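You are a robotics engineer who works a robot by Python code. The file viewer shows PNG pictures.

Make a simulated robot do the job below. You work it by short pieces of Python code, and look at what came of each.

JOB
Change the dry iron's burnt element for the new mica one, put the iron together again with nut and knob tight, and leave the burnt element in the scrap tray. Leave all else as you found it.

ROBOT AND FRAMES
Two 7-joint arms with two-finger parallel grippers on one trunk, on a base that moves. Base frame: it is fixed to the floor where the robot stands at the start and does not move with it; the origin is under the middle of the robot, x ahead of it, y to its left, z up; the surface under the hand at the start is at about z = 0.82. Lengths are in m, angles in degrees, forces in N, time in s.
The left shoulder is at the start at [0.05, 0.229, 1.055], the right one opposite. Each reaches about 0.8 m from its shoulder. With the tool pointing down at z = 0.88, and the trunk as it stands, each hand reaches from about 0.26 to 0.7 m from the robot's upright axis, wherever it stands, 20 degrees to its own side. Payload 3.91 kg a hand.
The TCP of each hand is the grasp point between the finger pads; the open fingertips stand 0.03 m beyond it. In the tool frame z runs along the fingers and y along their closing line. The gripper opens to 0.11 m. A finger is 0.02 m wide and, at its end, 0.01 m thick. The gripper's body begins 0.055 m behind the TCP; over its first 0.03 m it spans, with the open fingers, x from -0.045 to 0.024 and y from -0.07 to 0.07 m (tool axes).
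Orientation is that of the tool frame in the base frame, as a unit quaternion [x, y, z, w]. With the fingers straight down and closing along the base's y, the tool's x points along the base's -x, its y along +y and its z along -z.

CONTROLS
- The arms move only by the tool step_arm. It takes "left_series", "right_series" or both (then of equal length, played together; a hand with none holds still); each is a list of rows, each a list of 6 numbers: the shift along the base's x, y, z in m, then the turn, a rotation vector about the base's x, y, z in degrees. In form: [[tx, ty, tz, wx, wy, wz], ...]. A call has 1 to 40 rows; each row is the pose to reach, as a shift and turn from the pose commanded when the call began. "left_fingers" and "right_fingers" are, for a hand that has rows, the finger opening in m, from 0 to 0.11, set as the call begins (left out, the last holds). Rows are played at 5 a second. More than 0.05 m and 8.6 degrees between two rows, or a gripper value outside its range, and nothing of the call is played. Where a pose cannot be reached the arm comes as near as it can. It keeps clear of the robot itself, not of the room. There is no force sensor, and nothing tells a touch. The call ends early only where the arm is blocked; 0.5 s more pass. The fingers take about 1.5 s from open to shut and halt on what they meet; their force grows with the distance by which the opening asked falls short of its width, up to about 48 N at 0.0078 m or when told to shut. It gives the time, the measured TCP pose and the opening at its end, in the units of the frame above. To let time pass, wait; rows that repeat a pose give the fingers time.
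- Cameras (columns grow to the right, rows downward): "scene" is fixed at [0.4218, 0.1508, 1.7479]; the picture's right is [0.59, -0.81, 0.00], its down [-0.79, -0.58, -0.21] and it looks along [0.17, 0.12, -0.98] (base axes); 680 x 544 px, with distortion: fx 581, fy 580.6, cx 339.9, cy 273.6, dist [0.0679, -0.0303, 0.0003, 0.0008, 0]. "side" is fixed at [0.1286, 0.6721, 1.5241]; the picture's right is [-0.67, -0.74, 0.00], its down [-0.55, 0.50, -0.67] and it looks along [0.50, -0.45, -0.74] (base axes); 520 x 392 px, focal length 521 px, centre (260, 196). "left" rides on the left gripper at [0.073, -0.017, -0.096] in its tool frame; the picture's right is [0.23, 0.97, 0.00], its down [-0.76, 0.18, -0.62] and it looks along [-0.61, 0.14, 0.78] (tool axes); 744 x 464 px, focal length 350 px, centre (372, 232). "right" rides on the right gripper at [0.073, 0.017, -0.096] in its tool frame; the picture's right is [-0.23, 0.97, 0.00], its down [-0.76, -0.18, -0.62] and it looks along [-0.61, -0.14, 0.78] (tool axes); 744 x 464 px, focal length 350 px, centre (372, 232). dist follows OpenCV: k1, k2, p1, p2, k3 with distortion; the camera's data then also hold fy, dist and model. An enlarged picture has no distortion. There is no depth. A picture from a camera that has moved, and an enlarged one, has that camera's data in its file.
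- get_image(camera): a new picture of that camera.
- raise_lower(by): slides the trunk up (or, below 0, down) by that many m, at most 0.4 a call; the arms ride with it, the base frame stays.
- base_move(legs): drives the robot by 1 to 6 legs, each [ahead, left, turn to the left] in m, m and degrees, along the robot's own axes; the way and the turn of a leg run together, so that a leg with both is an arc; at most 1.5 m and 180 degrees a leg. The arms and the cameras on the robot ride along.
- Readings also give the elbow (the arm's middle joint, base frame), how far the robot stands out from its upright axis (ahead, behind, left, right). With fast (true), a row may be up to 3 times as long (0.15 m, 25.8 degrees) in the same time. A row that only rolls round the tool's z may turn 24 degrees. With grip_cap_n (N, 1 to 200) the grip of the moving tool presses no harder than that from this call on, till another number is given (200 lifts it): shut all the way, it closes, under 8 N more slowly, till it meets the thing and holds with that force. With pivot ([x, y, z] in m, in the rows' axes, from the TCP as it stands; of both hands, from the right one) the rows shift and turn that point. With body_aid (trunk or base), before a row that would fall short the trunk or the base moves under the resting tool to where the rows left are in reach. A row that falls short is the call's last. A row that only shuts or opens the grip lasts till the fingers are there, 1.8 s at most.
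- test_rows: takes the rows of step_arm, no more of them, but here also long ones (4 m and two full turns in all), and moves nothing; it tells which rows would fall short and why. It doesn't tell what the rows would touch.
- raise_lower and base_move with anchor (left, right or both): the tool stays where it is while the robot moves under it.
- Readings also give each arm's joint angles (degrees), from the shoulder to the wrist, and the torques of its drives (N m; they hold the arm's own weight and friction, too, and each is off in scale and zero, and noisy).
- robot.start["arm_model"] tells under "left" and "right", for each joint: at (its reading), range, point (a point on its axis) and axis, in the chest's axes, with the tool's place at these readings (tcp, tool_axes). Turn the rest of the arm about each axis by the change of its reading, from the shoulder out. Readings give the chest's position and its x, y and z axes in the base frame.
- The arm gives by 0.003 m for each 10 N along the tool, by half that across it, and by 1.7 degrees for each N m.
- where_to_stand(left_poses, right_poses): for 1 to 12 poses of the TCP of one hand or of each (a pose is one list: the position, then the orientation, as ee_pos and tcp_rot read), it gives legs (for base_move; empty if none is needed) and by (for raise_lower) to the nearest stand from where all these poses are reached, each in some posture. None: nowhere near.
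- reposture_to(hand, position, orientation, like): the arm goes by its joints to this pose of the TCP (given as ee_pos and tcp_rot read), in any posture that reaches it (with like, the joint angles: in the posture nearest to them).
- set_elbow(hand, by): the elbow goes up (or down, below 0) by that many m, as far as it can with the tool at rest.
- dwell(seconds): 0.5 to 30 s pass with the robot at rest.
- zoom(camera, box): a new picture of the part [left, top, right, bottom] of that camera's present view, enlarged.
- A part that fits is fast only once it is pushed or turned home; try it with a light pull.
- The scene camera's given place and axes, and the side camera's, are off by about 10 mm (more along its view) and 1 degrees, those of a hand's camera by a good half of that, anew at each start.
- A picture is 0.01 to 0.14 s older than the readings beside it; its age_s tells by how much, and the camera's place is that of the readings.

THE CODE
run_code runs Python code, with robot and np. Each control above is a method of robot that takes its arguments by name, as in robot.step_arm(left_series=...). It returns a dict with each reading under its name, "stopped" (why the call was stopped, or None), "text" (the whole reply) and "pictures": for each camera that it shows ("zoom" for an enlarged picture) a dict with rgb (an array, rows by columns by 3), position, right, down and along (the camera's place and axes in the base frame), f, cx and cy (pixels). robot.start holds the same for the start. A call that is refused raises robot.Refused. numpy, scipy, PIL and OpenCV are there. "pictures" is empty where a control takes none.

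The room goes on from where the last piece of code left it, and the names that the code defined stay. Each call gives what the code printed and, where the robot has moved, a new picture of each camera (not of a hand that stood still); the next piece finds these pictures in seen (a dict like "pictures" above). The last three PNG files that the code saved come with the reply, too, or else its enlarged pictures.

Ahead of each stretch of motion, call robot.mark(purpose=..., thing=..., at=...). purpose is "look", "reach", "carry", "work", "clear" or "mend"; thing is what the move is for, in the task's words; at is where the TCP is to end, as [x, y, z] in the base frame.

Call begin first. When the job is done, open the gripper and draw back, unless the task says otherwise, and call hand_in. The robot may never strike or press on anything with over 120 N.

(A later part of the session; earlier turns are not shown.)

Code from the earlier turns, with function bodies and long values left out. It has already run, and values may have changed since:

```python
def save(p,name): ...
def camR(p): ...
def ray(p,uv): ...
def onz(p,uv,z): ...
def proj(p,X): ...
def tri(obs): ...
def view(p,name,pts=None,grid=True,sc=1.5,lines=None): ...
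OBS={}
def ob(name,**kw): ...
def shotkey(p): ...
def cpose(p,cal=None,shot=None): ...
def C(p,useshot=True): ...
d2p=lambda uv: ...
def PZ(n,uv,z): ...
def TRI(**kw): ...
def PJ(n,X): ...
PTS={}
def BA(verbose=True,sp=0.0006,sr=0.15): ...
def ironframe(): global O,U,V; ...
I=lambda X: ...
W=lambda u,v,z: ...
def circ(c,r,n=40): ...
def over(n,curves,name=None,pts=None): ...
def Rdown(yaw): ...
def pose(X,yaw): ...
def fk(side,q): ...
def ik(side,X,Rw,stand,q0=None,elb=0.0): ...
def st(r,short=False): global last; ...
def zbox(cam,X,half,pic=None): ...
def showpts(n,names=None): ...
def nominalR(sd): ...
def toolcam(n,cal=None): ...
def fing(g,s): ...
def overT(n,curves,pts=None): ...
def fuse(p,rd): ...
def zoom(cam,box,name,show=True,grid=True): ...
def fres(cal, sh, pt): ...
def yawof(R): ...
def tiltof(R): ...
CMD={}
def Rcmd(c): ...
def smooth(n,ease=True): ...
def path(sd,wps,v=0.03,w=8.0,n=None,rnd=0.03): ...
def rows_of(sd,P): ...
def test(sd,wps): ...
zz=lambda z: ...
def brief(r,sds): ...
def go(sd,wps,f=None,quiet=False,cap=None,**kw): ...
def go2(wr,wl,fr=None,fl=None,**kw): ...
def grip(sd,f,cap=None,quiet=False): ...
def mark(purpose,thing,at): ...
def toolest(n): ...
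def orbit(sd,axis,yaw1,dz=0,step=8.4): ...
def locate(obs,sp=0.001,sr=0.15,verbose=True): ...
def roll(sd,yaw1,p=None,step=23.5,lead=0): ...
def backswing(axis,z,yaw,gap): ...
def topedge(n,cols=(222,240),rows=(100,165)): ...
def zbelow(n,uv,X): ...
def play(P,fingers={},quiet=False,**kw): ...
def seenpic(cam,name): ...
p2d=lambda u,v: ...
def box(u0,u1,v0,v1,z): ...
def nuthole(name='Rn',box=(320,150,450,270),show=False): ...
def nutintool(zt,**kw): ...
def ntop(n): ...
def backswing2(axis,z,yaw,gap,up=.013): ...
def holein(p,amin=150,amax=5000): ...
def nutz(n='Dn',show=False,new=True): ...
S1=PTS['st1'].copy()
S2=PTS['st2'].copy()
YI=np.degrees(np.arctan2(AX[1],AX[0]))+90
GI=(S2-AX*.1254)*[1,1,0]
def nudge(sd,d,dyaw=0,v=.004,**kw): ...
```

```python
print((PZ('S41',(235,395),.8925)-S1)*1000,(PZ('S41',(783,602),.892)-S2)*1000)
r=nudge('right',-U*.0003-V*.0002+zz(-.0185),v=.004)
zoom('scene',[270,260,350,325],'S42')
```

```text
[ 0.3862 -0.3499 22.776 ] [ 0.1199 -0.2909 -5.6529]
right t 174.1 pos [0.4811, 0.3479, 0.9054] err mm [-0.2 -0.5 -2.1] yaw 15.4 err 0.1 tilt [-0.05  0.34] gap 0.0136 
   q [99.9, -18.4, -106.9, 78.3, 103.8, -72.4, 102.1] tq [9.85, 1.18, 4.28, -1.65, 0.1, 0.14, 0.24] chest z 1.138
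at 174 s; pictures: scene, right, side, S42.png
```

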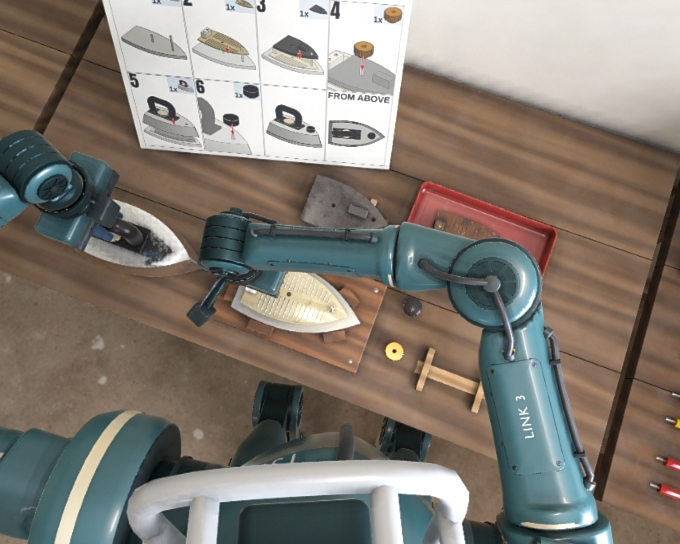

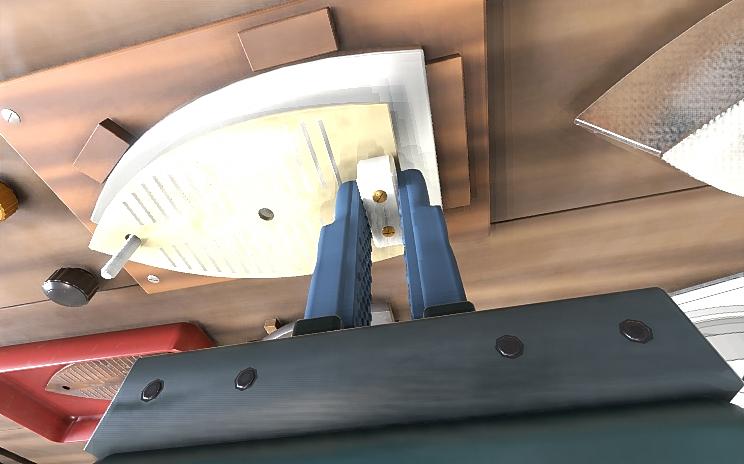

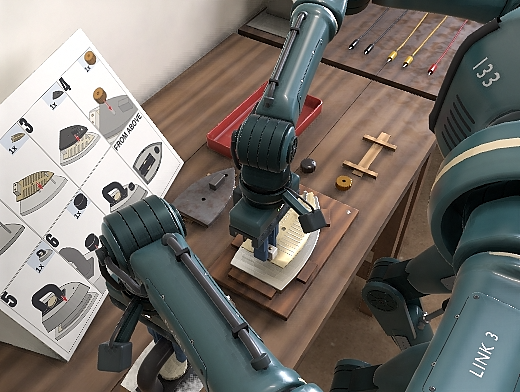

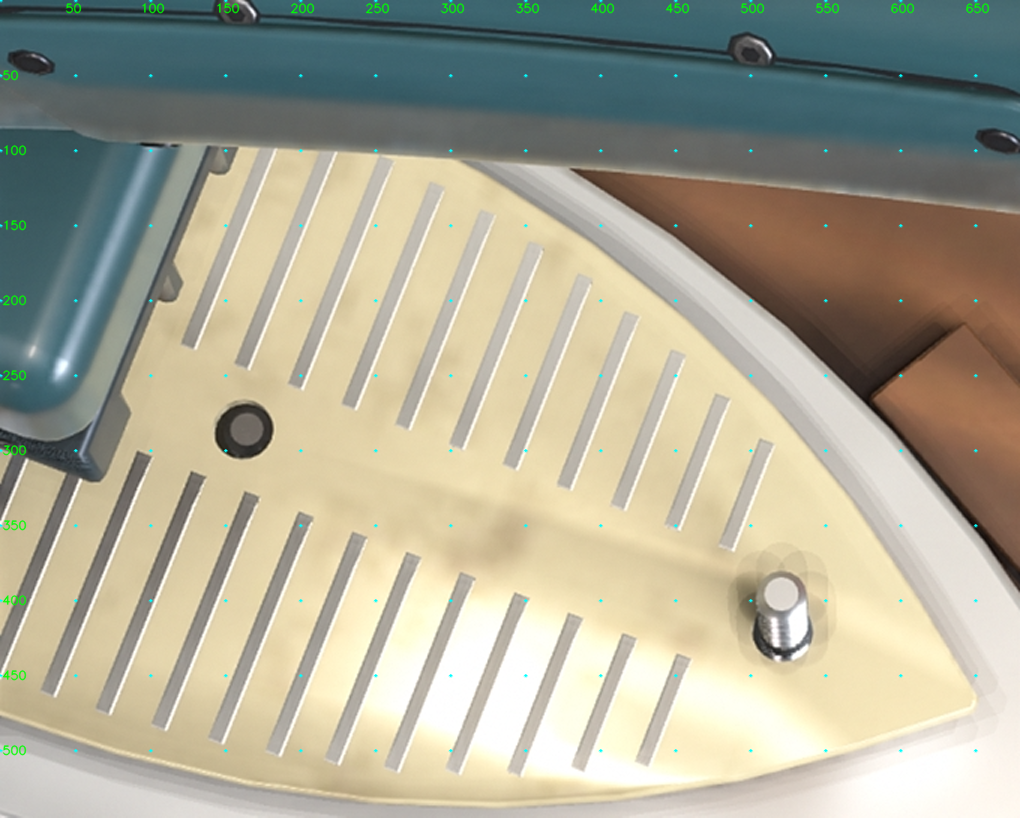

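```python
r=nudge('right',V*.0004+zz(-.0288),v=.004)
zoom('scene',[235,240,365,340],'S43');zoom('side',[225,175,345,295],'D43');zoom('right',[0,60,500,380],'R43')
```

```text
right t 176.2 pos [0.4839, 0.348, 0.878] err mm [ 2.2 -0.5 -0.7] yaw 15.4 err -0.1 tilt [0. 0.] gap 0.0136 
   q [96.7, -19.1, -109.4, 76.9, 101.7, -70.5, 102.1] tq [9.83, 1.04, 3.66, -1.54, -0.18, 0.27, 0.16] chest z 1.138
at 176 s; pictures: scene, right, side, S43.png, D43.png, R43.png
```

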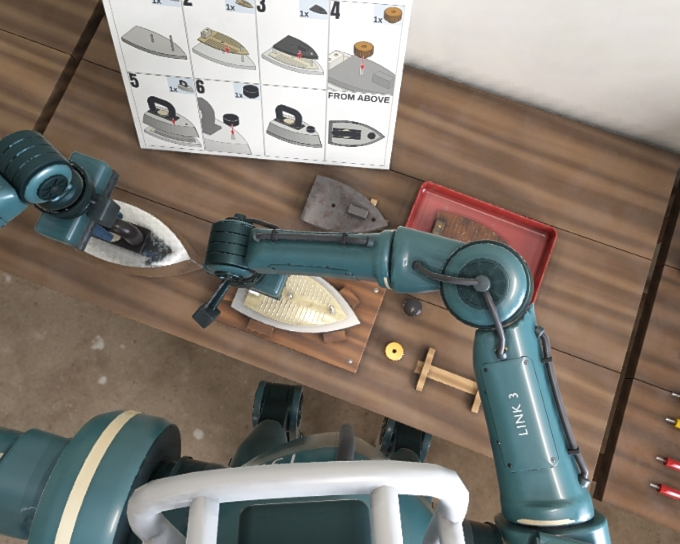

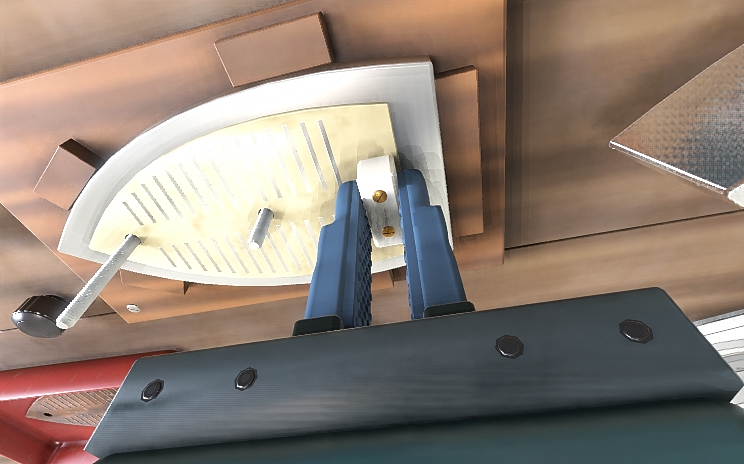

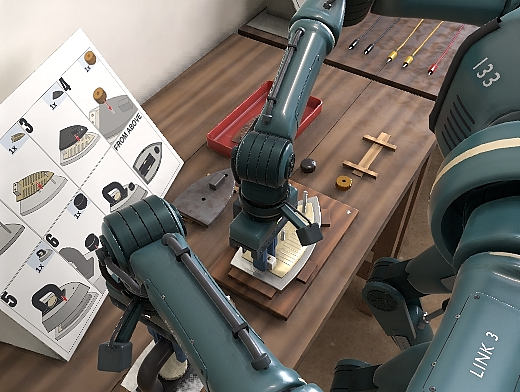

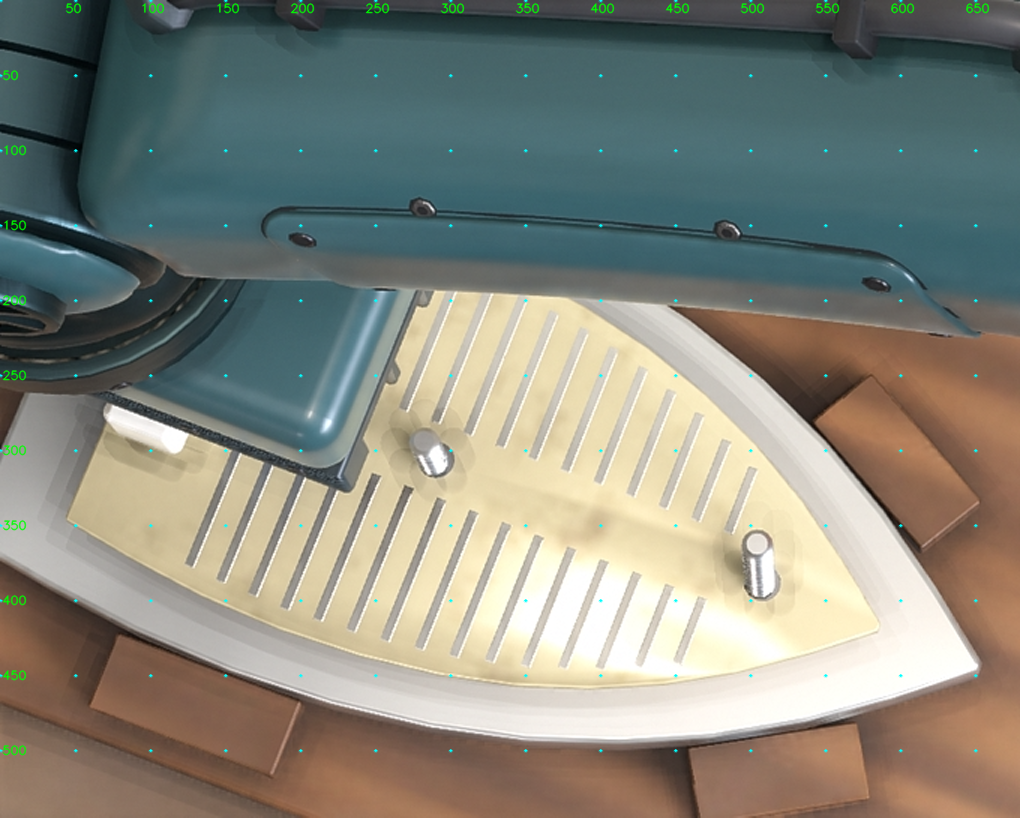

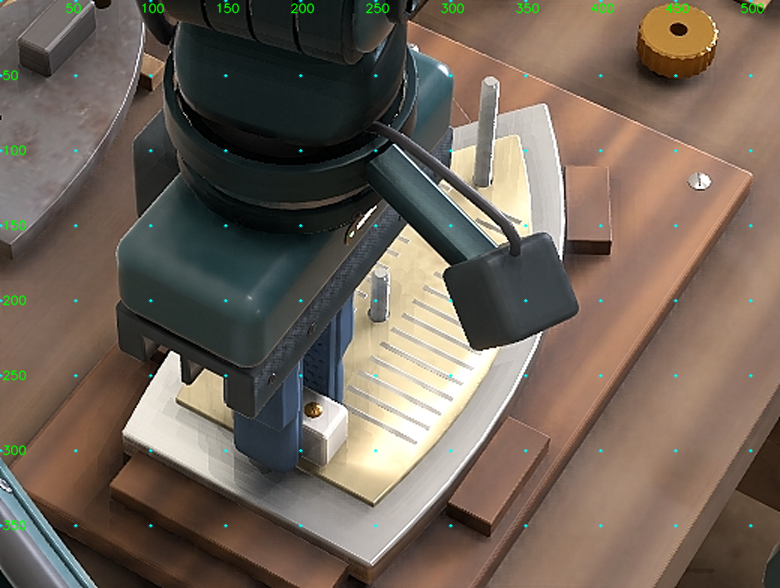

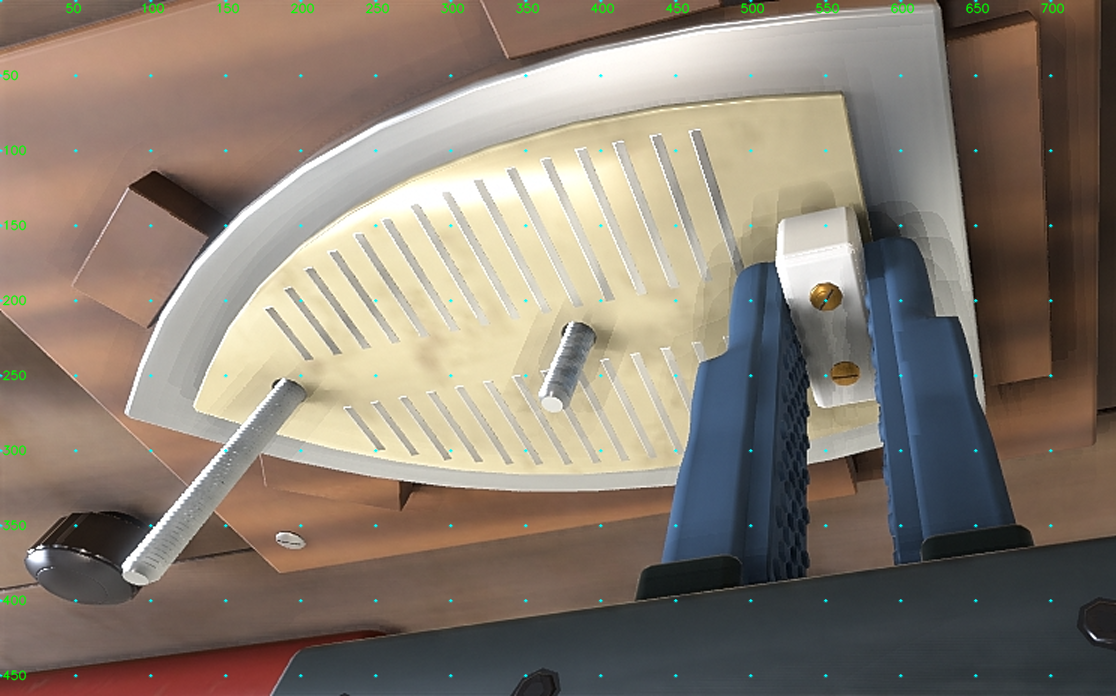

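```python
ph1,e1=TRI(S34p=(372,411),D32=(48,185));ph2,e2=TRI(S34p=(762,549),D32=(143,85));print(ph1,e1,ph2,e2)
zp=(ph1[2]+ph2[2])/2
ph1=PZ('S34p',(372,411),zp);ph2=PZ('S34p',(762,549),zp);pa=(ph2-ph1)/np.linalg.norm(ph2-ph1);YPL=np.degrees(np.arctan2(pa[1],pa[0]))+180
PG=(ph1+pa*.0363)*[1,1,0];ZPG=zp+.0318;print(PG,I(PG),YPL,ZPG)
mark('clear','new mica element',GI+zz(.93))
r=grip('right',.032,quiet=True)
mark('reach','pressure plate (by its lug)',PG+zz(ZPG))
P=path('right',[(CMD['right']['p']*[1,1,0]+zz(.932),YI+5),(PG+zz(.925),YPL-12),(PG+zz(ZPG+.005),YPL)],v=.022,w=8,rnd=.025);print(len(P))
r=play({'right':P})
zoom('right',[200,20,560,320],'R44');showpts('R44');zoom('scene',[222,235,372,345],'S44');zoom('side',[225,175,345,295],'D44')
```

```text
[0.661  0.3316 0.8371] [array([ 0. , -0.3]), array([0.1, 0. ])] [0.68   0.264  0.8368] [array([ 0., -0.]), array([0., 0.])]
[0.6708 0.2966 0.    ] [0.1158 0.1676 0.    ] 105.68825298552959 0.8687699740852203
17
right t 180.8 pos [0.6719, 0.2964, 0.8735] err mm [ 1.1 -0.2 -0.3] yaw 105.7 err -0.0 tilt [-0.25  0.05] gap 0.0316 
   q [90.6, 0.1, -105.7, 68.0, 96.8, -75.6, -14.3] tq [12.08, -0.51, 4.07, -1.73, -0.02, -0.01, 0.04] chest z 1.1386
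R44 {'A1fl': (484, 620), 'A1fr': (474, 595), 'A1nl': (749, 578), 'A1nr': (746, 552), 'A2fl': (366, 315), 'A2fr': (347, 270), 'A2nl': (722, 242), 'A2nr': (716, 191), 'man': (74, 328), 'fb1': (1033, 630), 'fb2': (1062, 509)}
at 181 s; pictures: scene, right, side, R44.png, S44.png, D44.png
```

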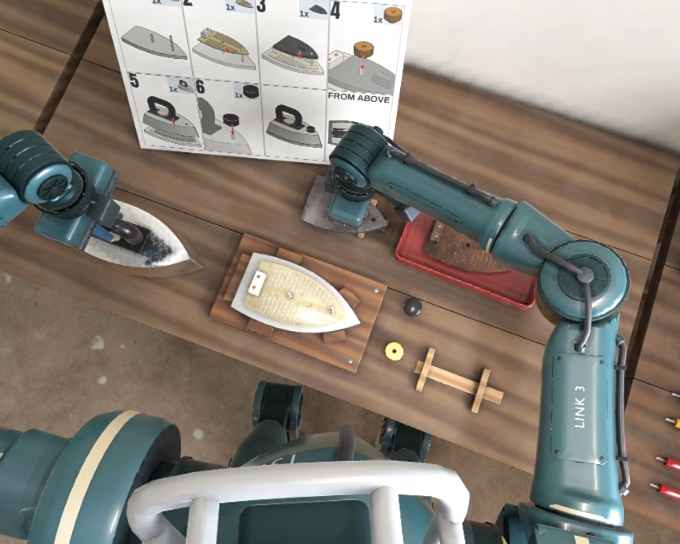

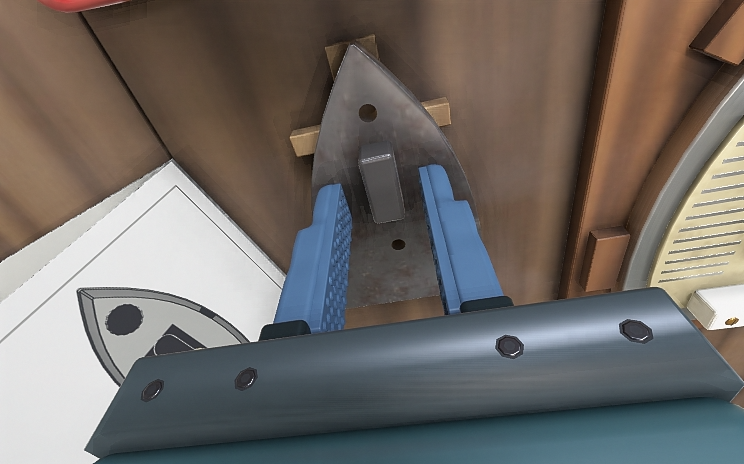

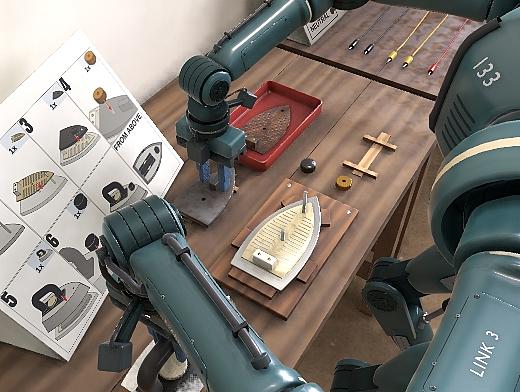

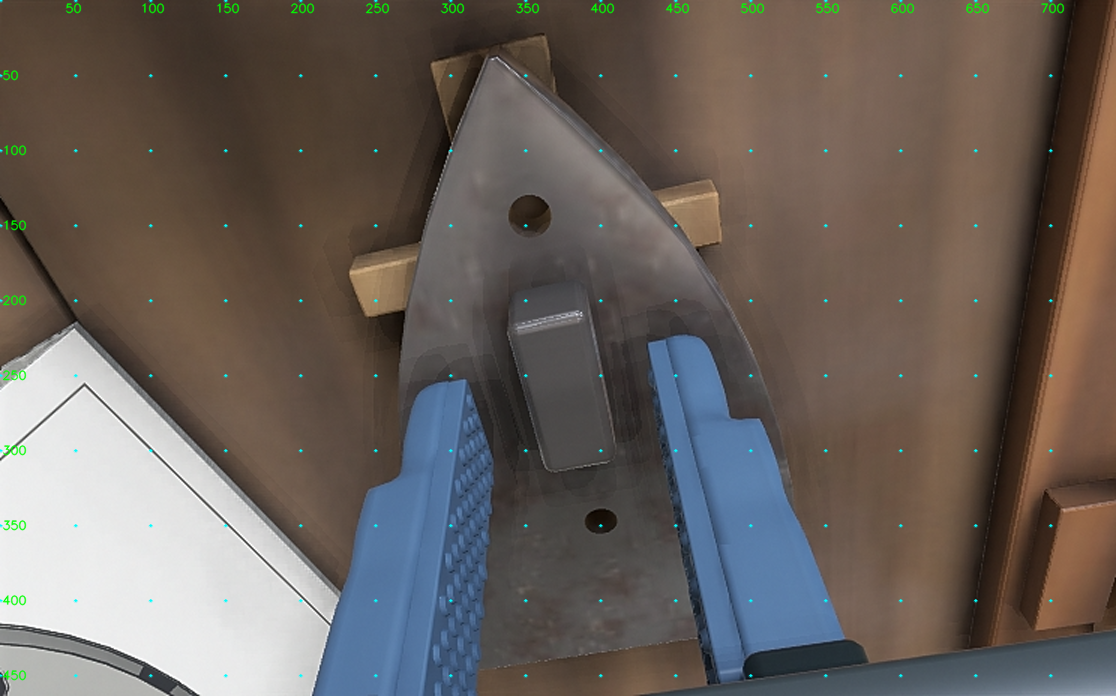

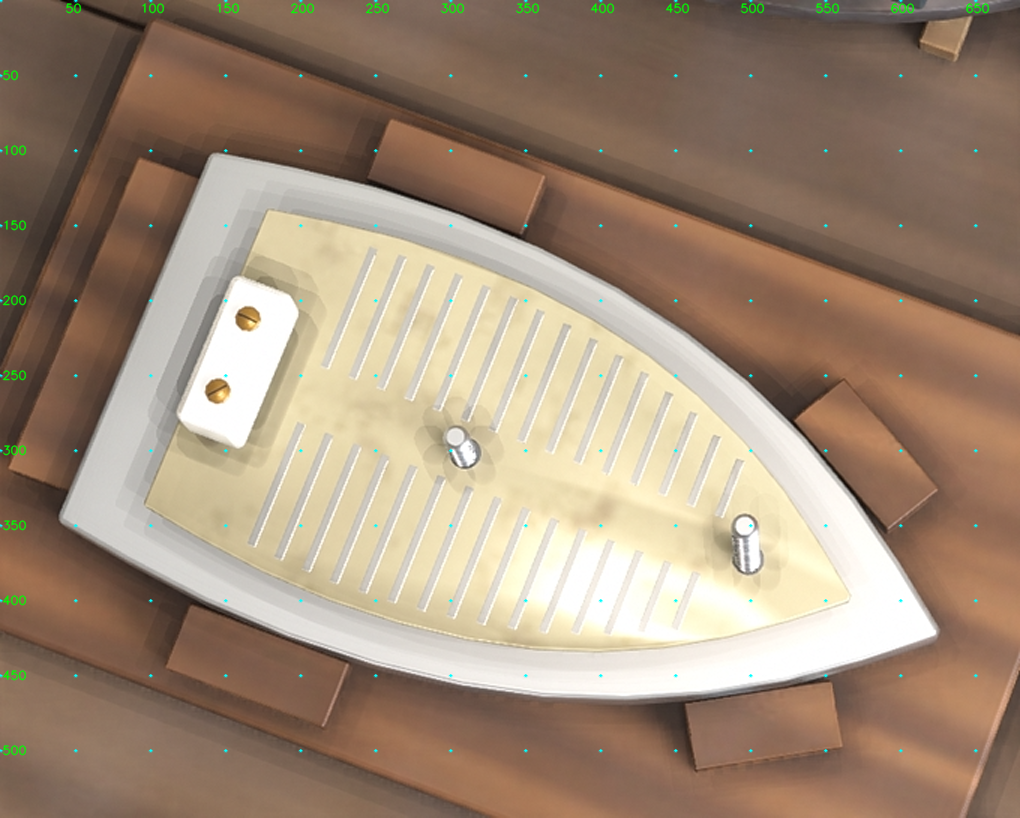

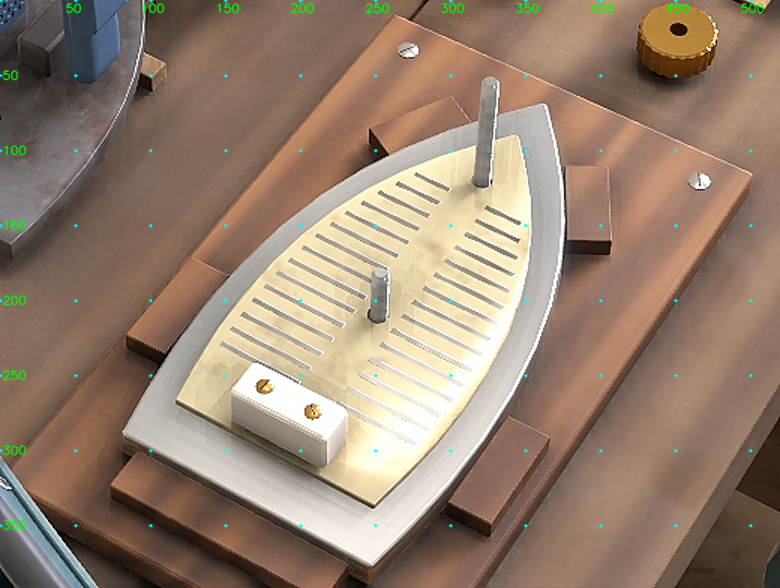

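```python
print('new screws',TRI(S44=(248,318),D44=(264,386))[0],TRI(S44=(218,390),D44=(313,411))[0])
PTS['ph1']=ph1;PTS['ph2']=ph2
t,R=locate({'R44':{'A2fl':(365,317),'A2fr':(348,271),'A2nl':(721,242),'A2nr':(717,192),'fb2':(1062,508),'fb1':(1033,629),'ph1':(600,521),'ph2':(529,216)}})
del OBS['ph1'],OBS['ph2'],PTS['ph1'],PTS['ph2']
d=PG+zz(ZPG)-t;print(d)
r=nudge('right',d*[.7,.7,1],dyaw=YPL-yawof(R),v=.003)
r=grip('right',0)
zoom('right',[200,20,560,320],'R45',False)
S1=PZ('S44',(455,436),S1[2]);S2=PZ('S44',(745,524),S2[2]);print(S1-PTS['st1'],S2-PTS['st2'])
AX=(S2-S1)*[1,1,0];AX/=np.linalg.norm(AX);YA=np.degrees(np.arctan2(AX[1],AX[0]));LG=(S1+AX*.0363)*[1,1,0]
mark('carry','pressure plate',LG+zz(.888))
r=go('right',[(PG+zz(.94),YPL),(W(.11,.05,.96),YA+180),(LG+zz(.958),YA+180),(LG+zz(.9445),YA+180)],v=.02,rnd=.025)
zoom('right',[200,0,560,320],'R46');showpts('R46');zoom('side',[235,165,335,285],'D46')
```

```text
new screws [0.4914 0.3513 0.8641] [0.474  0.3465 0.8642]
tool [0.6718 0.2968 0.8742] yaw 105.63 [-0.2648  0.0429] res [ 0.3 -1.  -0.6 -0.2  0.3  0.3 -0.7 -0.3 -0.2  0.2 -0.1  0.1  0.9  0.6  0.2  0.4] vs cmd [1.  0.2 0.5]
[-0.001  -0.0002 -0.0055]
right t 181.9 pos [0.6712, 0.2963, 0.8685] err mm [ 1.1 -0.2  0.2] yaw 105.7 err -0.2 tilt [-0.34  0.12] gap 0.0316 
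   q [89.9, 0.0, -105.9, 67.9, 96.4, -75.1, -14.2] tq [12.15, -0.53, 4.09, -1.55, -0.1, 0.01, 0.09] chest z 1.1386
right t 182.7 pos [0.6712, 0.2965, 0.8683] err mm [ 1.1  0.  -0. ] yaw 105.7 err -0.2 tilt [-0.41  0.03] gap 0.0137 
   q [89.9, -0.1, -105.9, 67.8, 96.4, -75.2, -14.2] tq [12.68, 0.11, 3.77, -1.25, -0.14, 0.14, 0.17] chest z 1.1386
[0.     0.0001 0.    ] [0.0005 0.0001 0.    ]
right t 186.1 pos [0.5078, 0.2599, 0.9427] err mm [ 1.2 -0.7 -1.8] yaw 105.8 err -0.1 tilt [-0.39 -0.14] gap 0.0137 
   q [101.6, -0.3, -100.9, 101.3, 99.8, -77.1, 18.1] tq [11.05, 1.72, 5.8, -2.05, -0.14, 0.2, 0.09] chest z 1.1387
R46 {'bNL': (819, 588), 'bFL': (455, 644), 'nb1': (813, 474), 'nb2': (813, 371), 'nb3': (762, 381), 'nb4': (766, 482), 'hbN': (733, 595), 'hbF': (528, 628), 'cTN': (759, 637), 'cTF': (504, 674), 'hp1': (689, 649), 'hp2': (647, 368), 'hp3': (484, 400), 'A1fl': (56, 542), 'A1fr': (41, 523), 'A1nl': (227, 510), 'A1nr': (214, 490), 'A2nl': (85, 277), 'A2nr': (64, 245), 'cTT': (486, 26), 'tN1': (724, 82), 'tN3': (586, 9), 'tN4': (672, 129), 'tF1': (338, 176), 'tF2': (359, 25), 'knobtop': (528, 248), 'fb1': (412, 543), 'fb2': (374, 454), 'st1': (587, 450), 'st2': (529, 236), 'sb1': (583, 401), 'sb2': (531, 160)}
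at 186 s; pictures: scene, right, side, R46.png, D46.png
```

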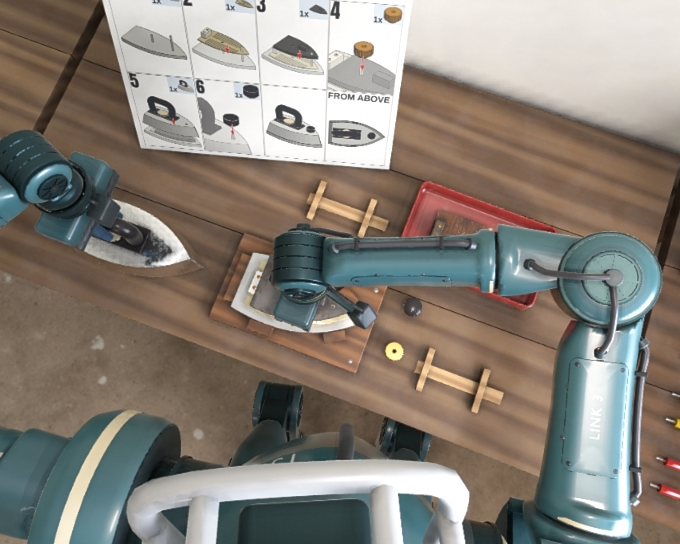

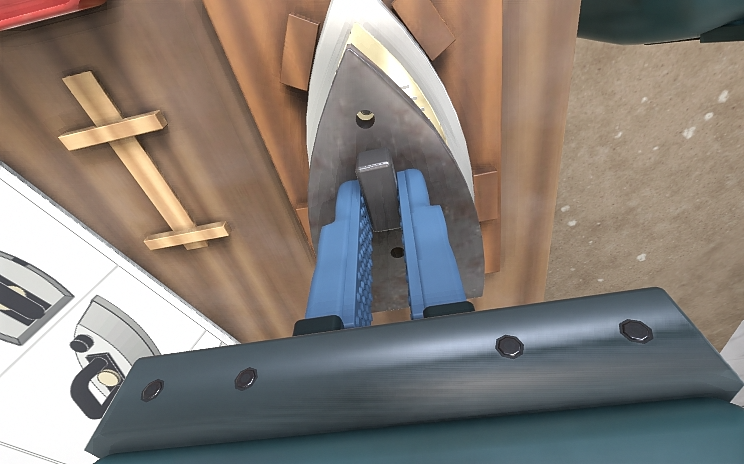

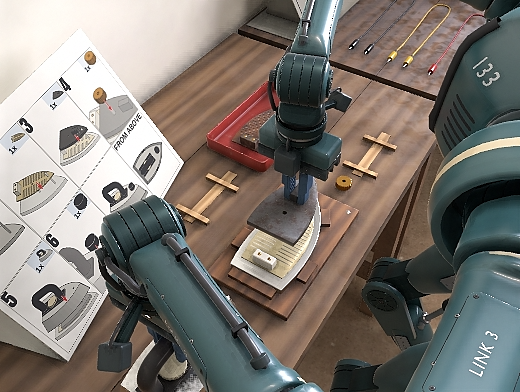

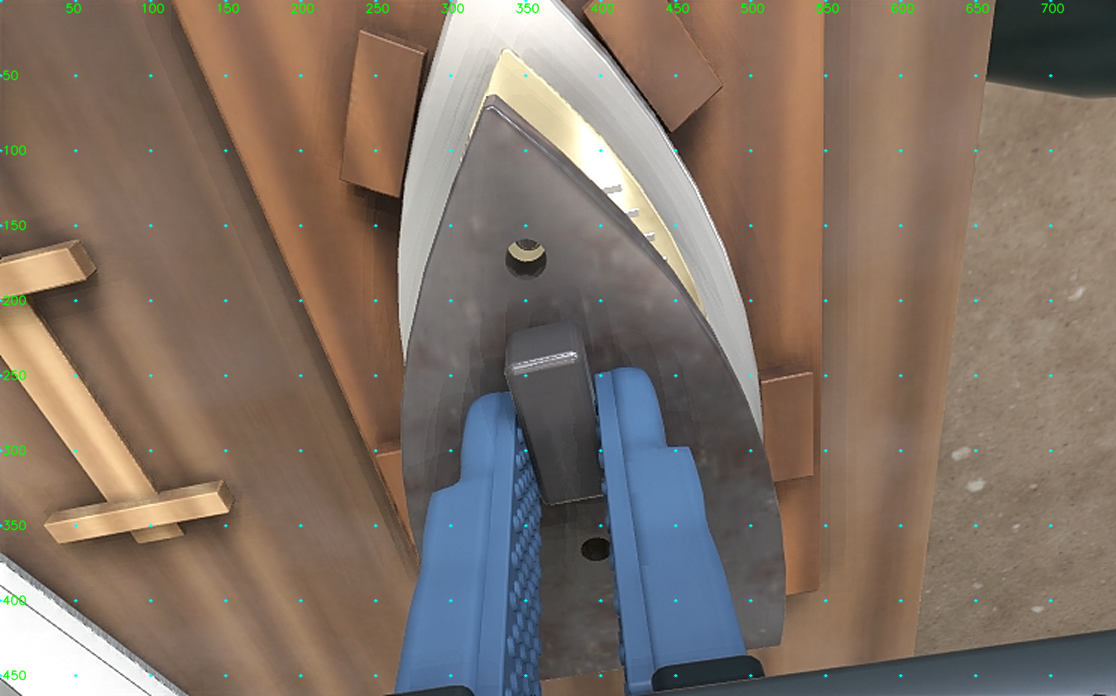

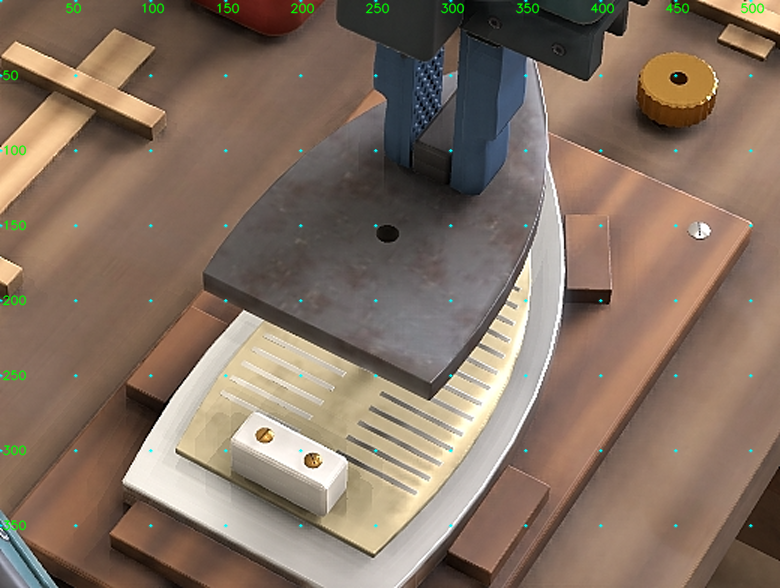

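```python
t,R=locate({'R46':{'nb1':(812,475),'nb2':(812,373),'nb3':(761,382),'tN1':(722,86),'tN4':(671,132),'tF1':(340,179),'tF2':(361,29),'fb2':(375,455),'A1fl':(59,543),'A1fr':(44,524),'A1nl':(230,511),'A1nr':(217,490),'A2nl':(88,277),'A2nr':(68,247)}})
h1,e=TRI(R46=(595,549),D46=(387,234));print(h1,e,(h1-S1)*1000, R.inv().apply(h1-t))
h2=PZ('R46',(526,259),h1[2]);print(h2,(h2-S2)*1000,R.inv().apply(h2-t),np.linalg.norm(h2-h1))
zoom('scene',[285,270,365,335],'S46');zoom('right',[330,85,400,150],'R46h')
```

```text
tool [0.5069 0.2591 0.944 ] yaw 105.59 [-0.2687 -0.1513] res [ 0.   0.2  0.1 -0.4 -0.2 -0.1  0.4 -0.4  0.6 -0.   0.2 -0.1 -0.2  0.3  0.4 -0.2  0.2 -0.3 -0.3 -0.4 -0.7 -0.4 -0.4  0.3 -0.   1.3 -0.5  0.2] vs cmd [ 0.3 -1.6 -0.5]
[0.4972 0.294  0.9121] [array([ 0.2, -0.1]), array([-0.2, -0.1])] [ 0.4406 -1.5836 42.3619] [-0.0363 -0.0002  0.0319]
[0.5159 0.2265 0.9121] [ 0.0578 -1.5448 14.4331] [ 0.0337 -0.0001  0.032 ] 0.07002704838230793
at 186 s; pictures: S46.png, R46h.png
```

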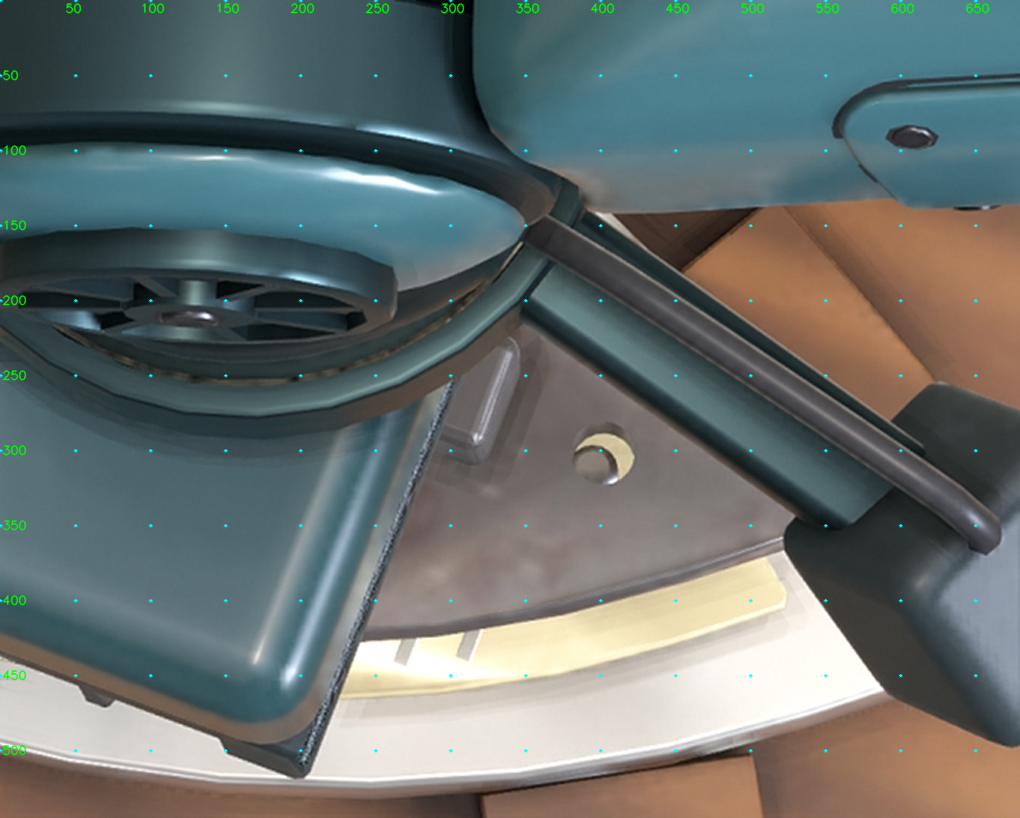

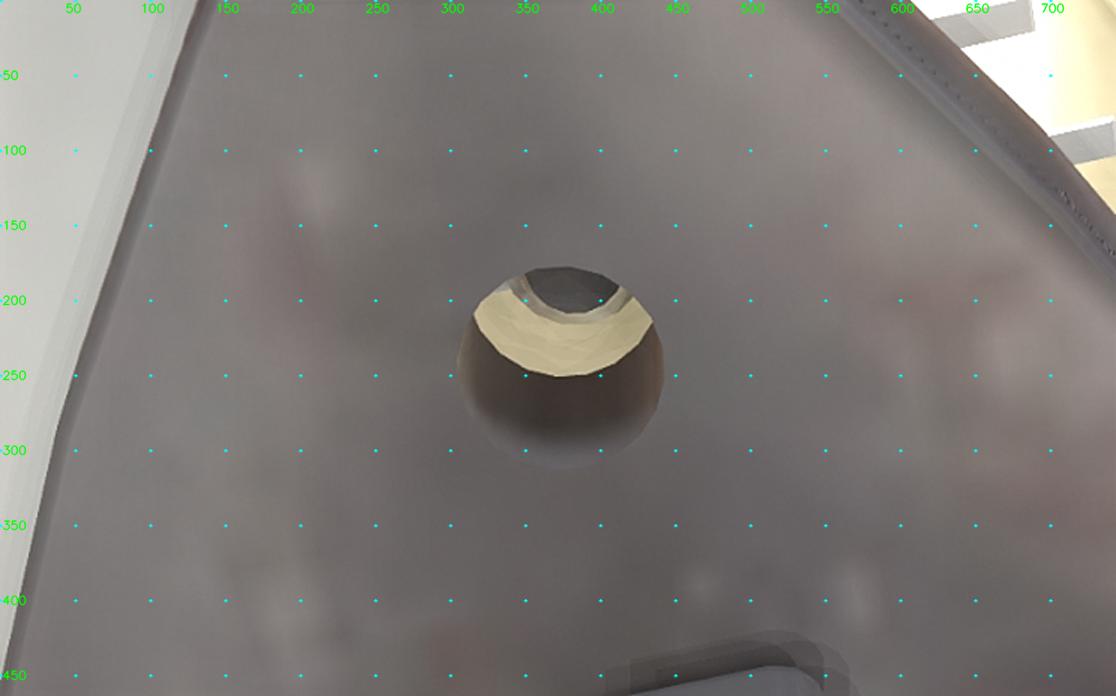

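```python
r=nudge('right',[-.0001,.0007,-.0035],dyaw=.2,v=.002)
zoom('scene',[305,285,355,325],'S47');zoom('right',[330,85,400,150],'R47h')
```

```text
right t 186.9 pos [0.5088, 0.2605, 0.9402] err mm [ 2.3 -0.8 -0.8] yaw 106.0 err -0.3 tilt [-0.39 -0.14] gap 0.0137 
   q [101.2, -0.6, -101.2, 100.8, 99.5, -77.0, 17.9] tq [10.99, 1.42, 5.95, -2.3, -0.18, 0.23, 0.1] chest z 1.1387
at 187 s; pictures: scene, right, side, S47.png, R47h.png
```

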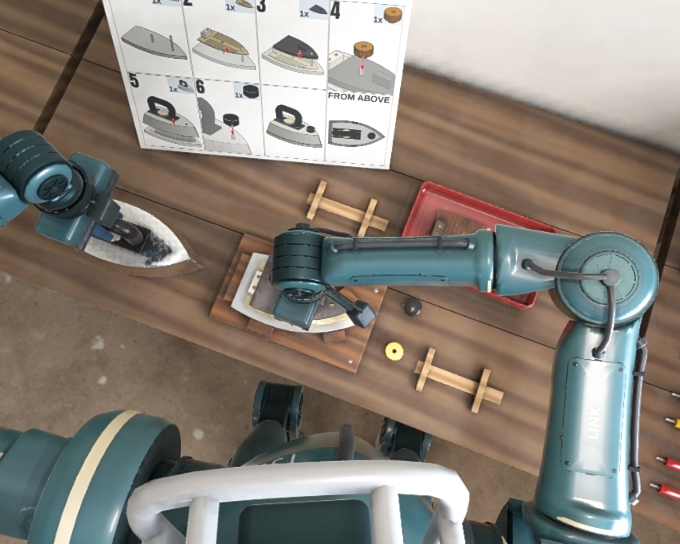

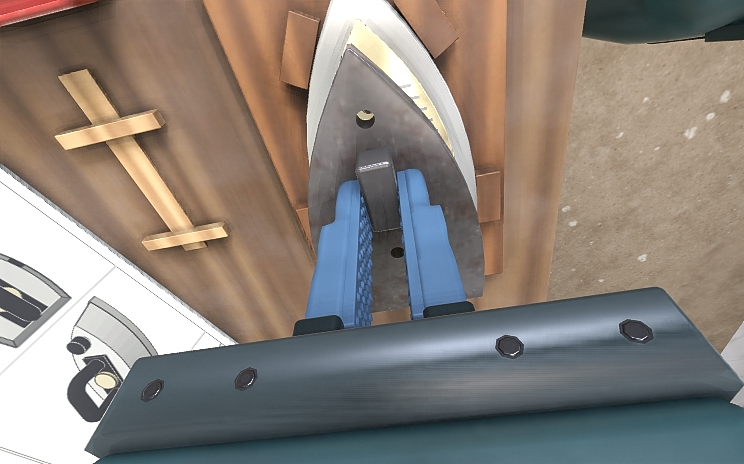

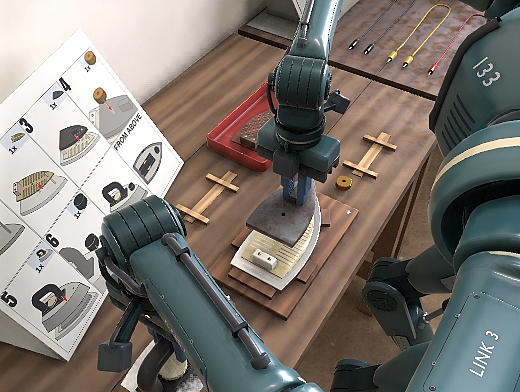

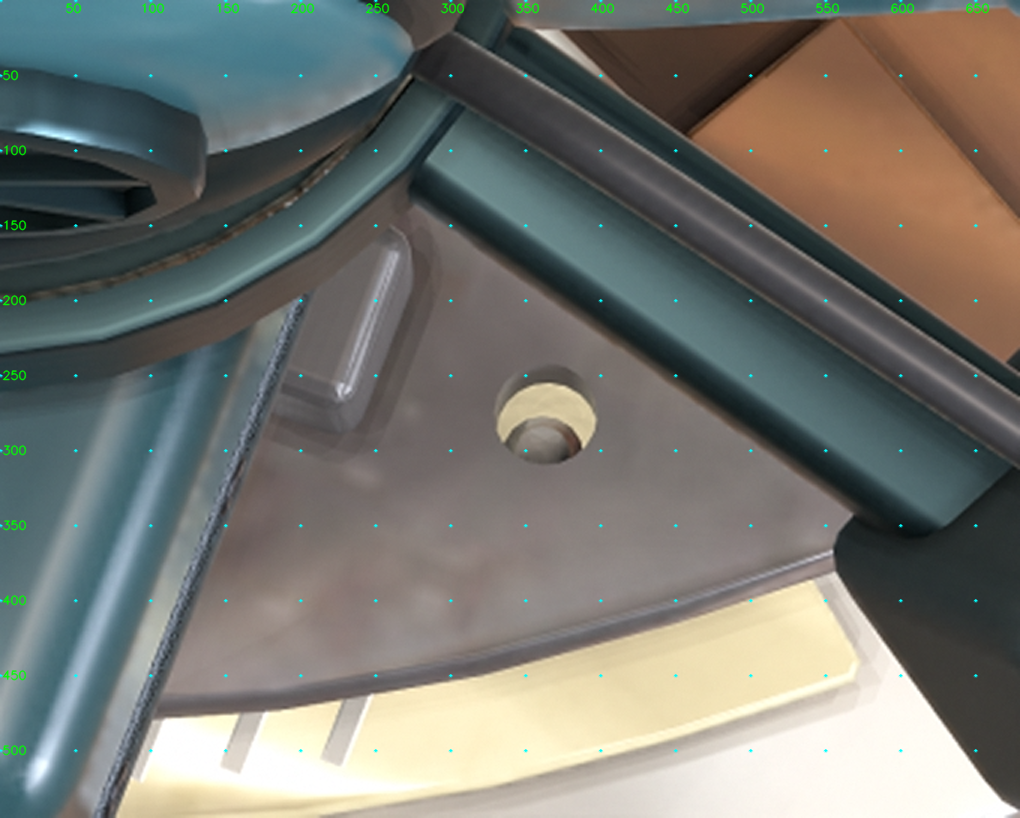

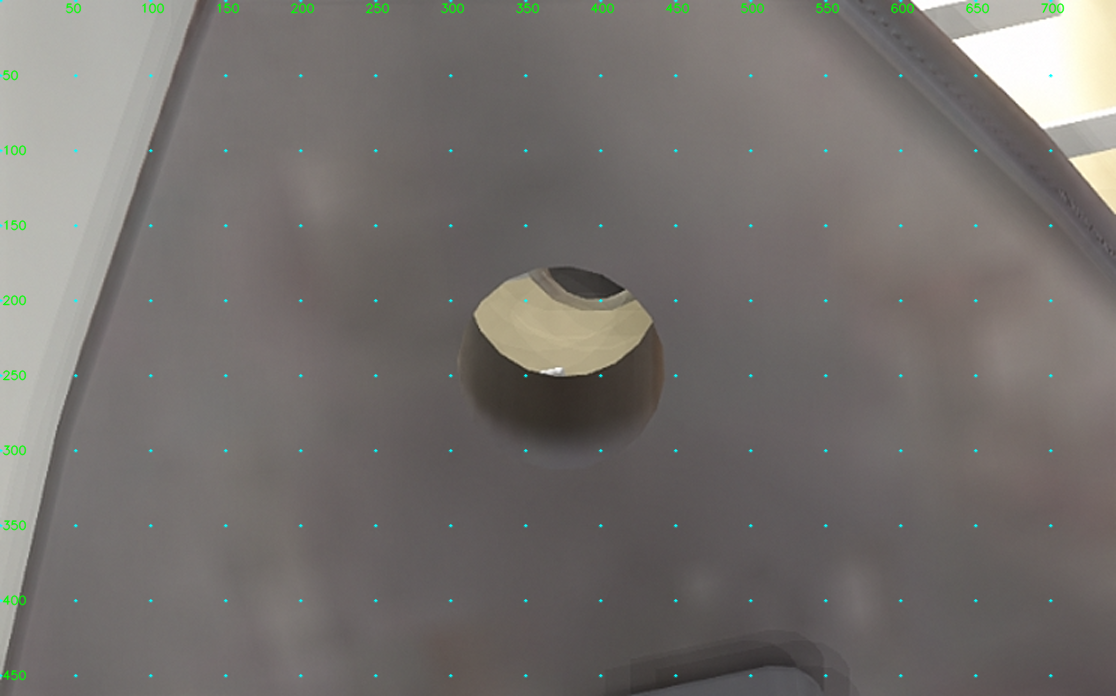

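```python
print((PZ('S47',(546,414),.9087)-S2)*1000,(PZ('S47',(543,446),S2[2])-S2)*1000)
c=CMD['right'];p0=c['p']+[-.0006,-.0001,0]
r=play({'right':[np.r_[p0+zz(-z),c['yaw']] for z in(.0005,.002,.0035,.005,.007,.009,.011)]})
zoom('scene',[305,285,355,325],'S48');zoom('right',[200,0,560,320],'R48')
```

```text
[ 0.8509  0.2676 11.0471] [0.1258 0.1682 0.    ]
right t 188.6 pos [0.5059, 0.2594, 0.93] err mm [-0.  -1.8  0. ] yaw 106.0 err -0.3 tilt [-0.39 -0.14] gap 0.0137 
   q [100.3, -0.7, -102.1, 101.0, 98.3, -76.2, 18.4] tq [10.93, 1.32, 5.87, -1.93, -0.16, 0.22, 0.1] chest z 1.1387
at 189 s; pictures: scene, right, side, S48.png, R48.png
```

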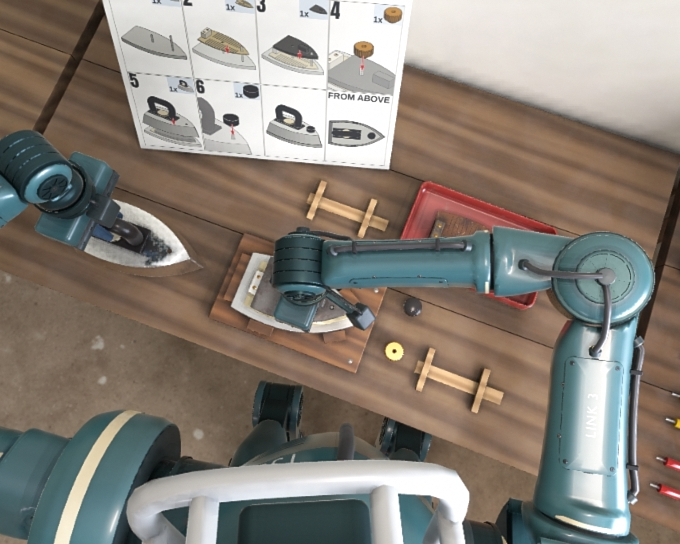

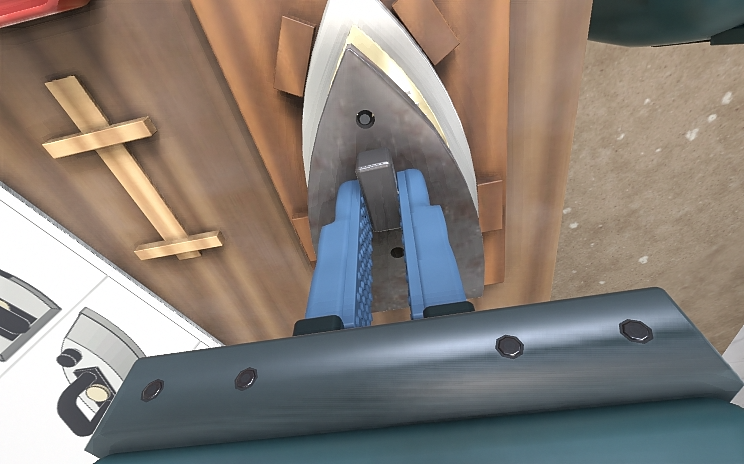

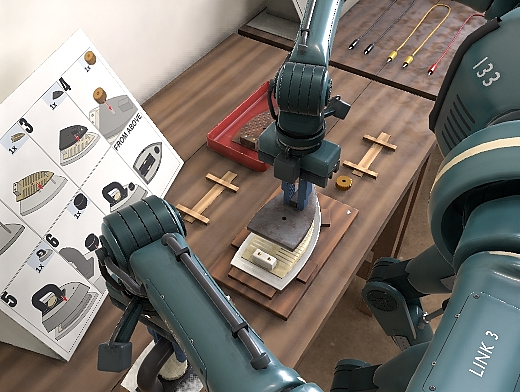

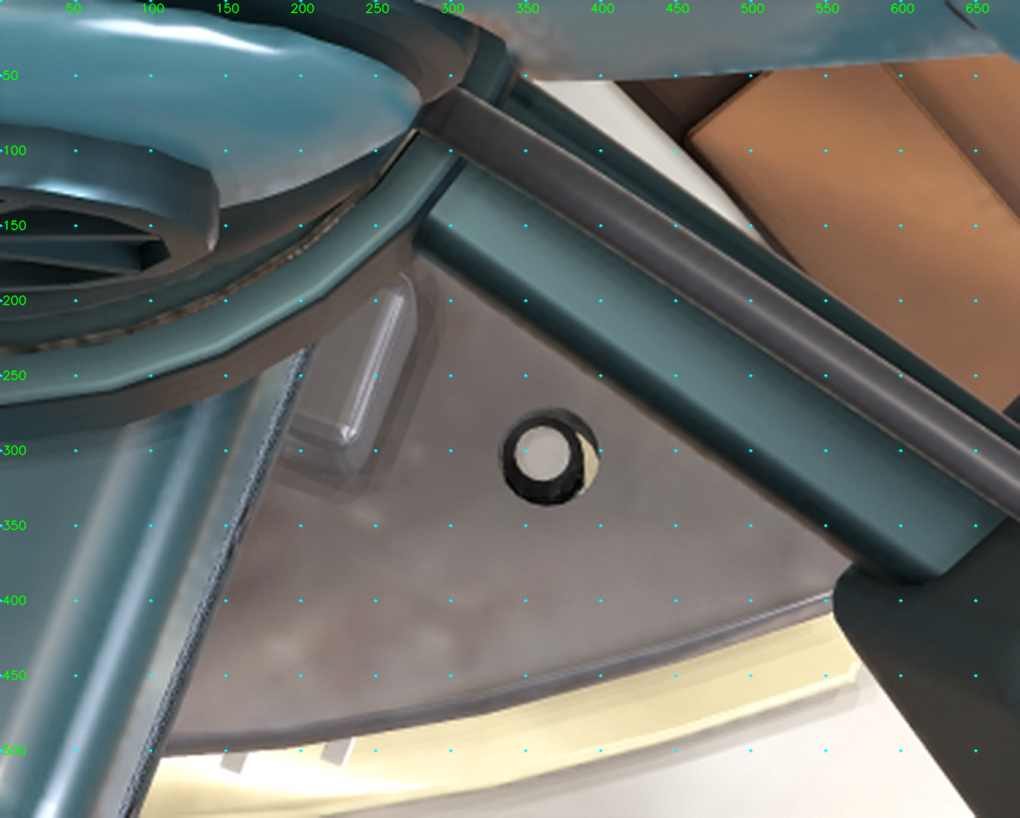

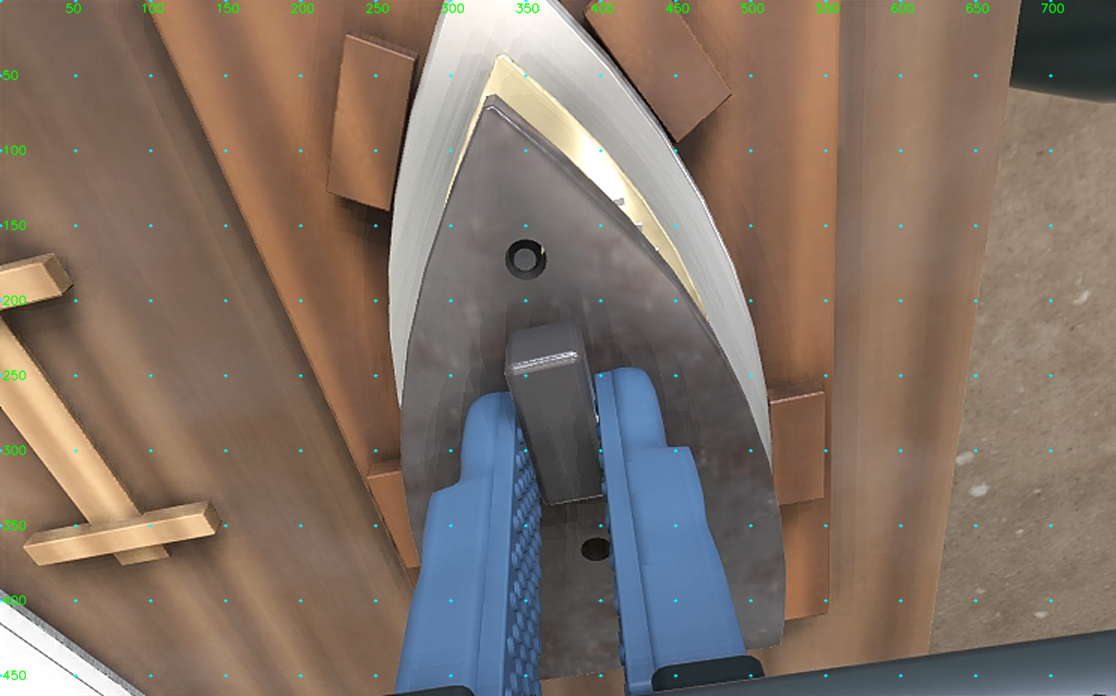

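```python
r=nudge('right',[.0001,.0004,-.017],v=.004)
zoom('right',[200,0,560,320],'R49');showpts('R49');zoom('side',[235,185,335,285],'D49')
```

```text
right t 190.1 pos [0.506, 0.2612, 0.9103] err mm [-0.  -0.4 -2.7] yaw 106.0 err -0.3 tilt [-0.39 -0.14] gap 0.0137 
   q [98.2, -1.4, -104.0, 100.2, 96.2, -74.7, 18.5] tq [11.39, 0.95, 6.2, -2.05, -0.24, 0.09, 0.14] chest z 1.1387
R49 {'bNL': (846, 649), 'nb1': (845, 535), 'nb2': (849, 425), 'nb3': (790, 435), 'nb4': (793, 542), 'hbN': (752, 660), 'hbF': (528, 693), 'hp2': (666, 442), 'hp3': (475, 476), 'A1fl': (8, 602), 'A1nl': (195, 568), 'A1nr': (180, 547), 'A2nl': (24, 320), 'cTT': (474, 42), 'tN1': (755, 103), 'tN3': (595, 18), 'tN4': (695, 157), 'tF1': (308, 211), 'tF2': (327, 38), 'knobtop': (526, 316), 'fb1': (399, 607), 'fb2': (355, 513), 'st1': (595, 520), 'st2': (528, 297), 'sb1': (589, 459), 'sb2': (530, 194)}
at 190 s; pictures: scene, right, side, R49.png, D49.png
```

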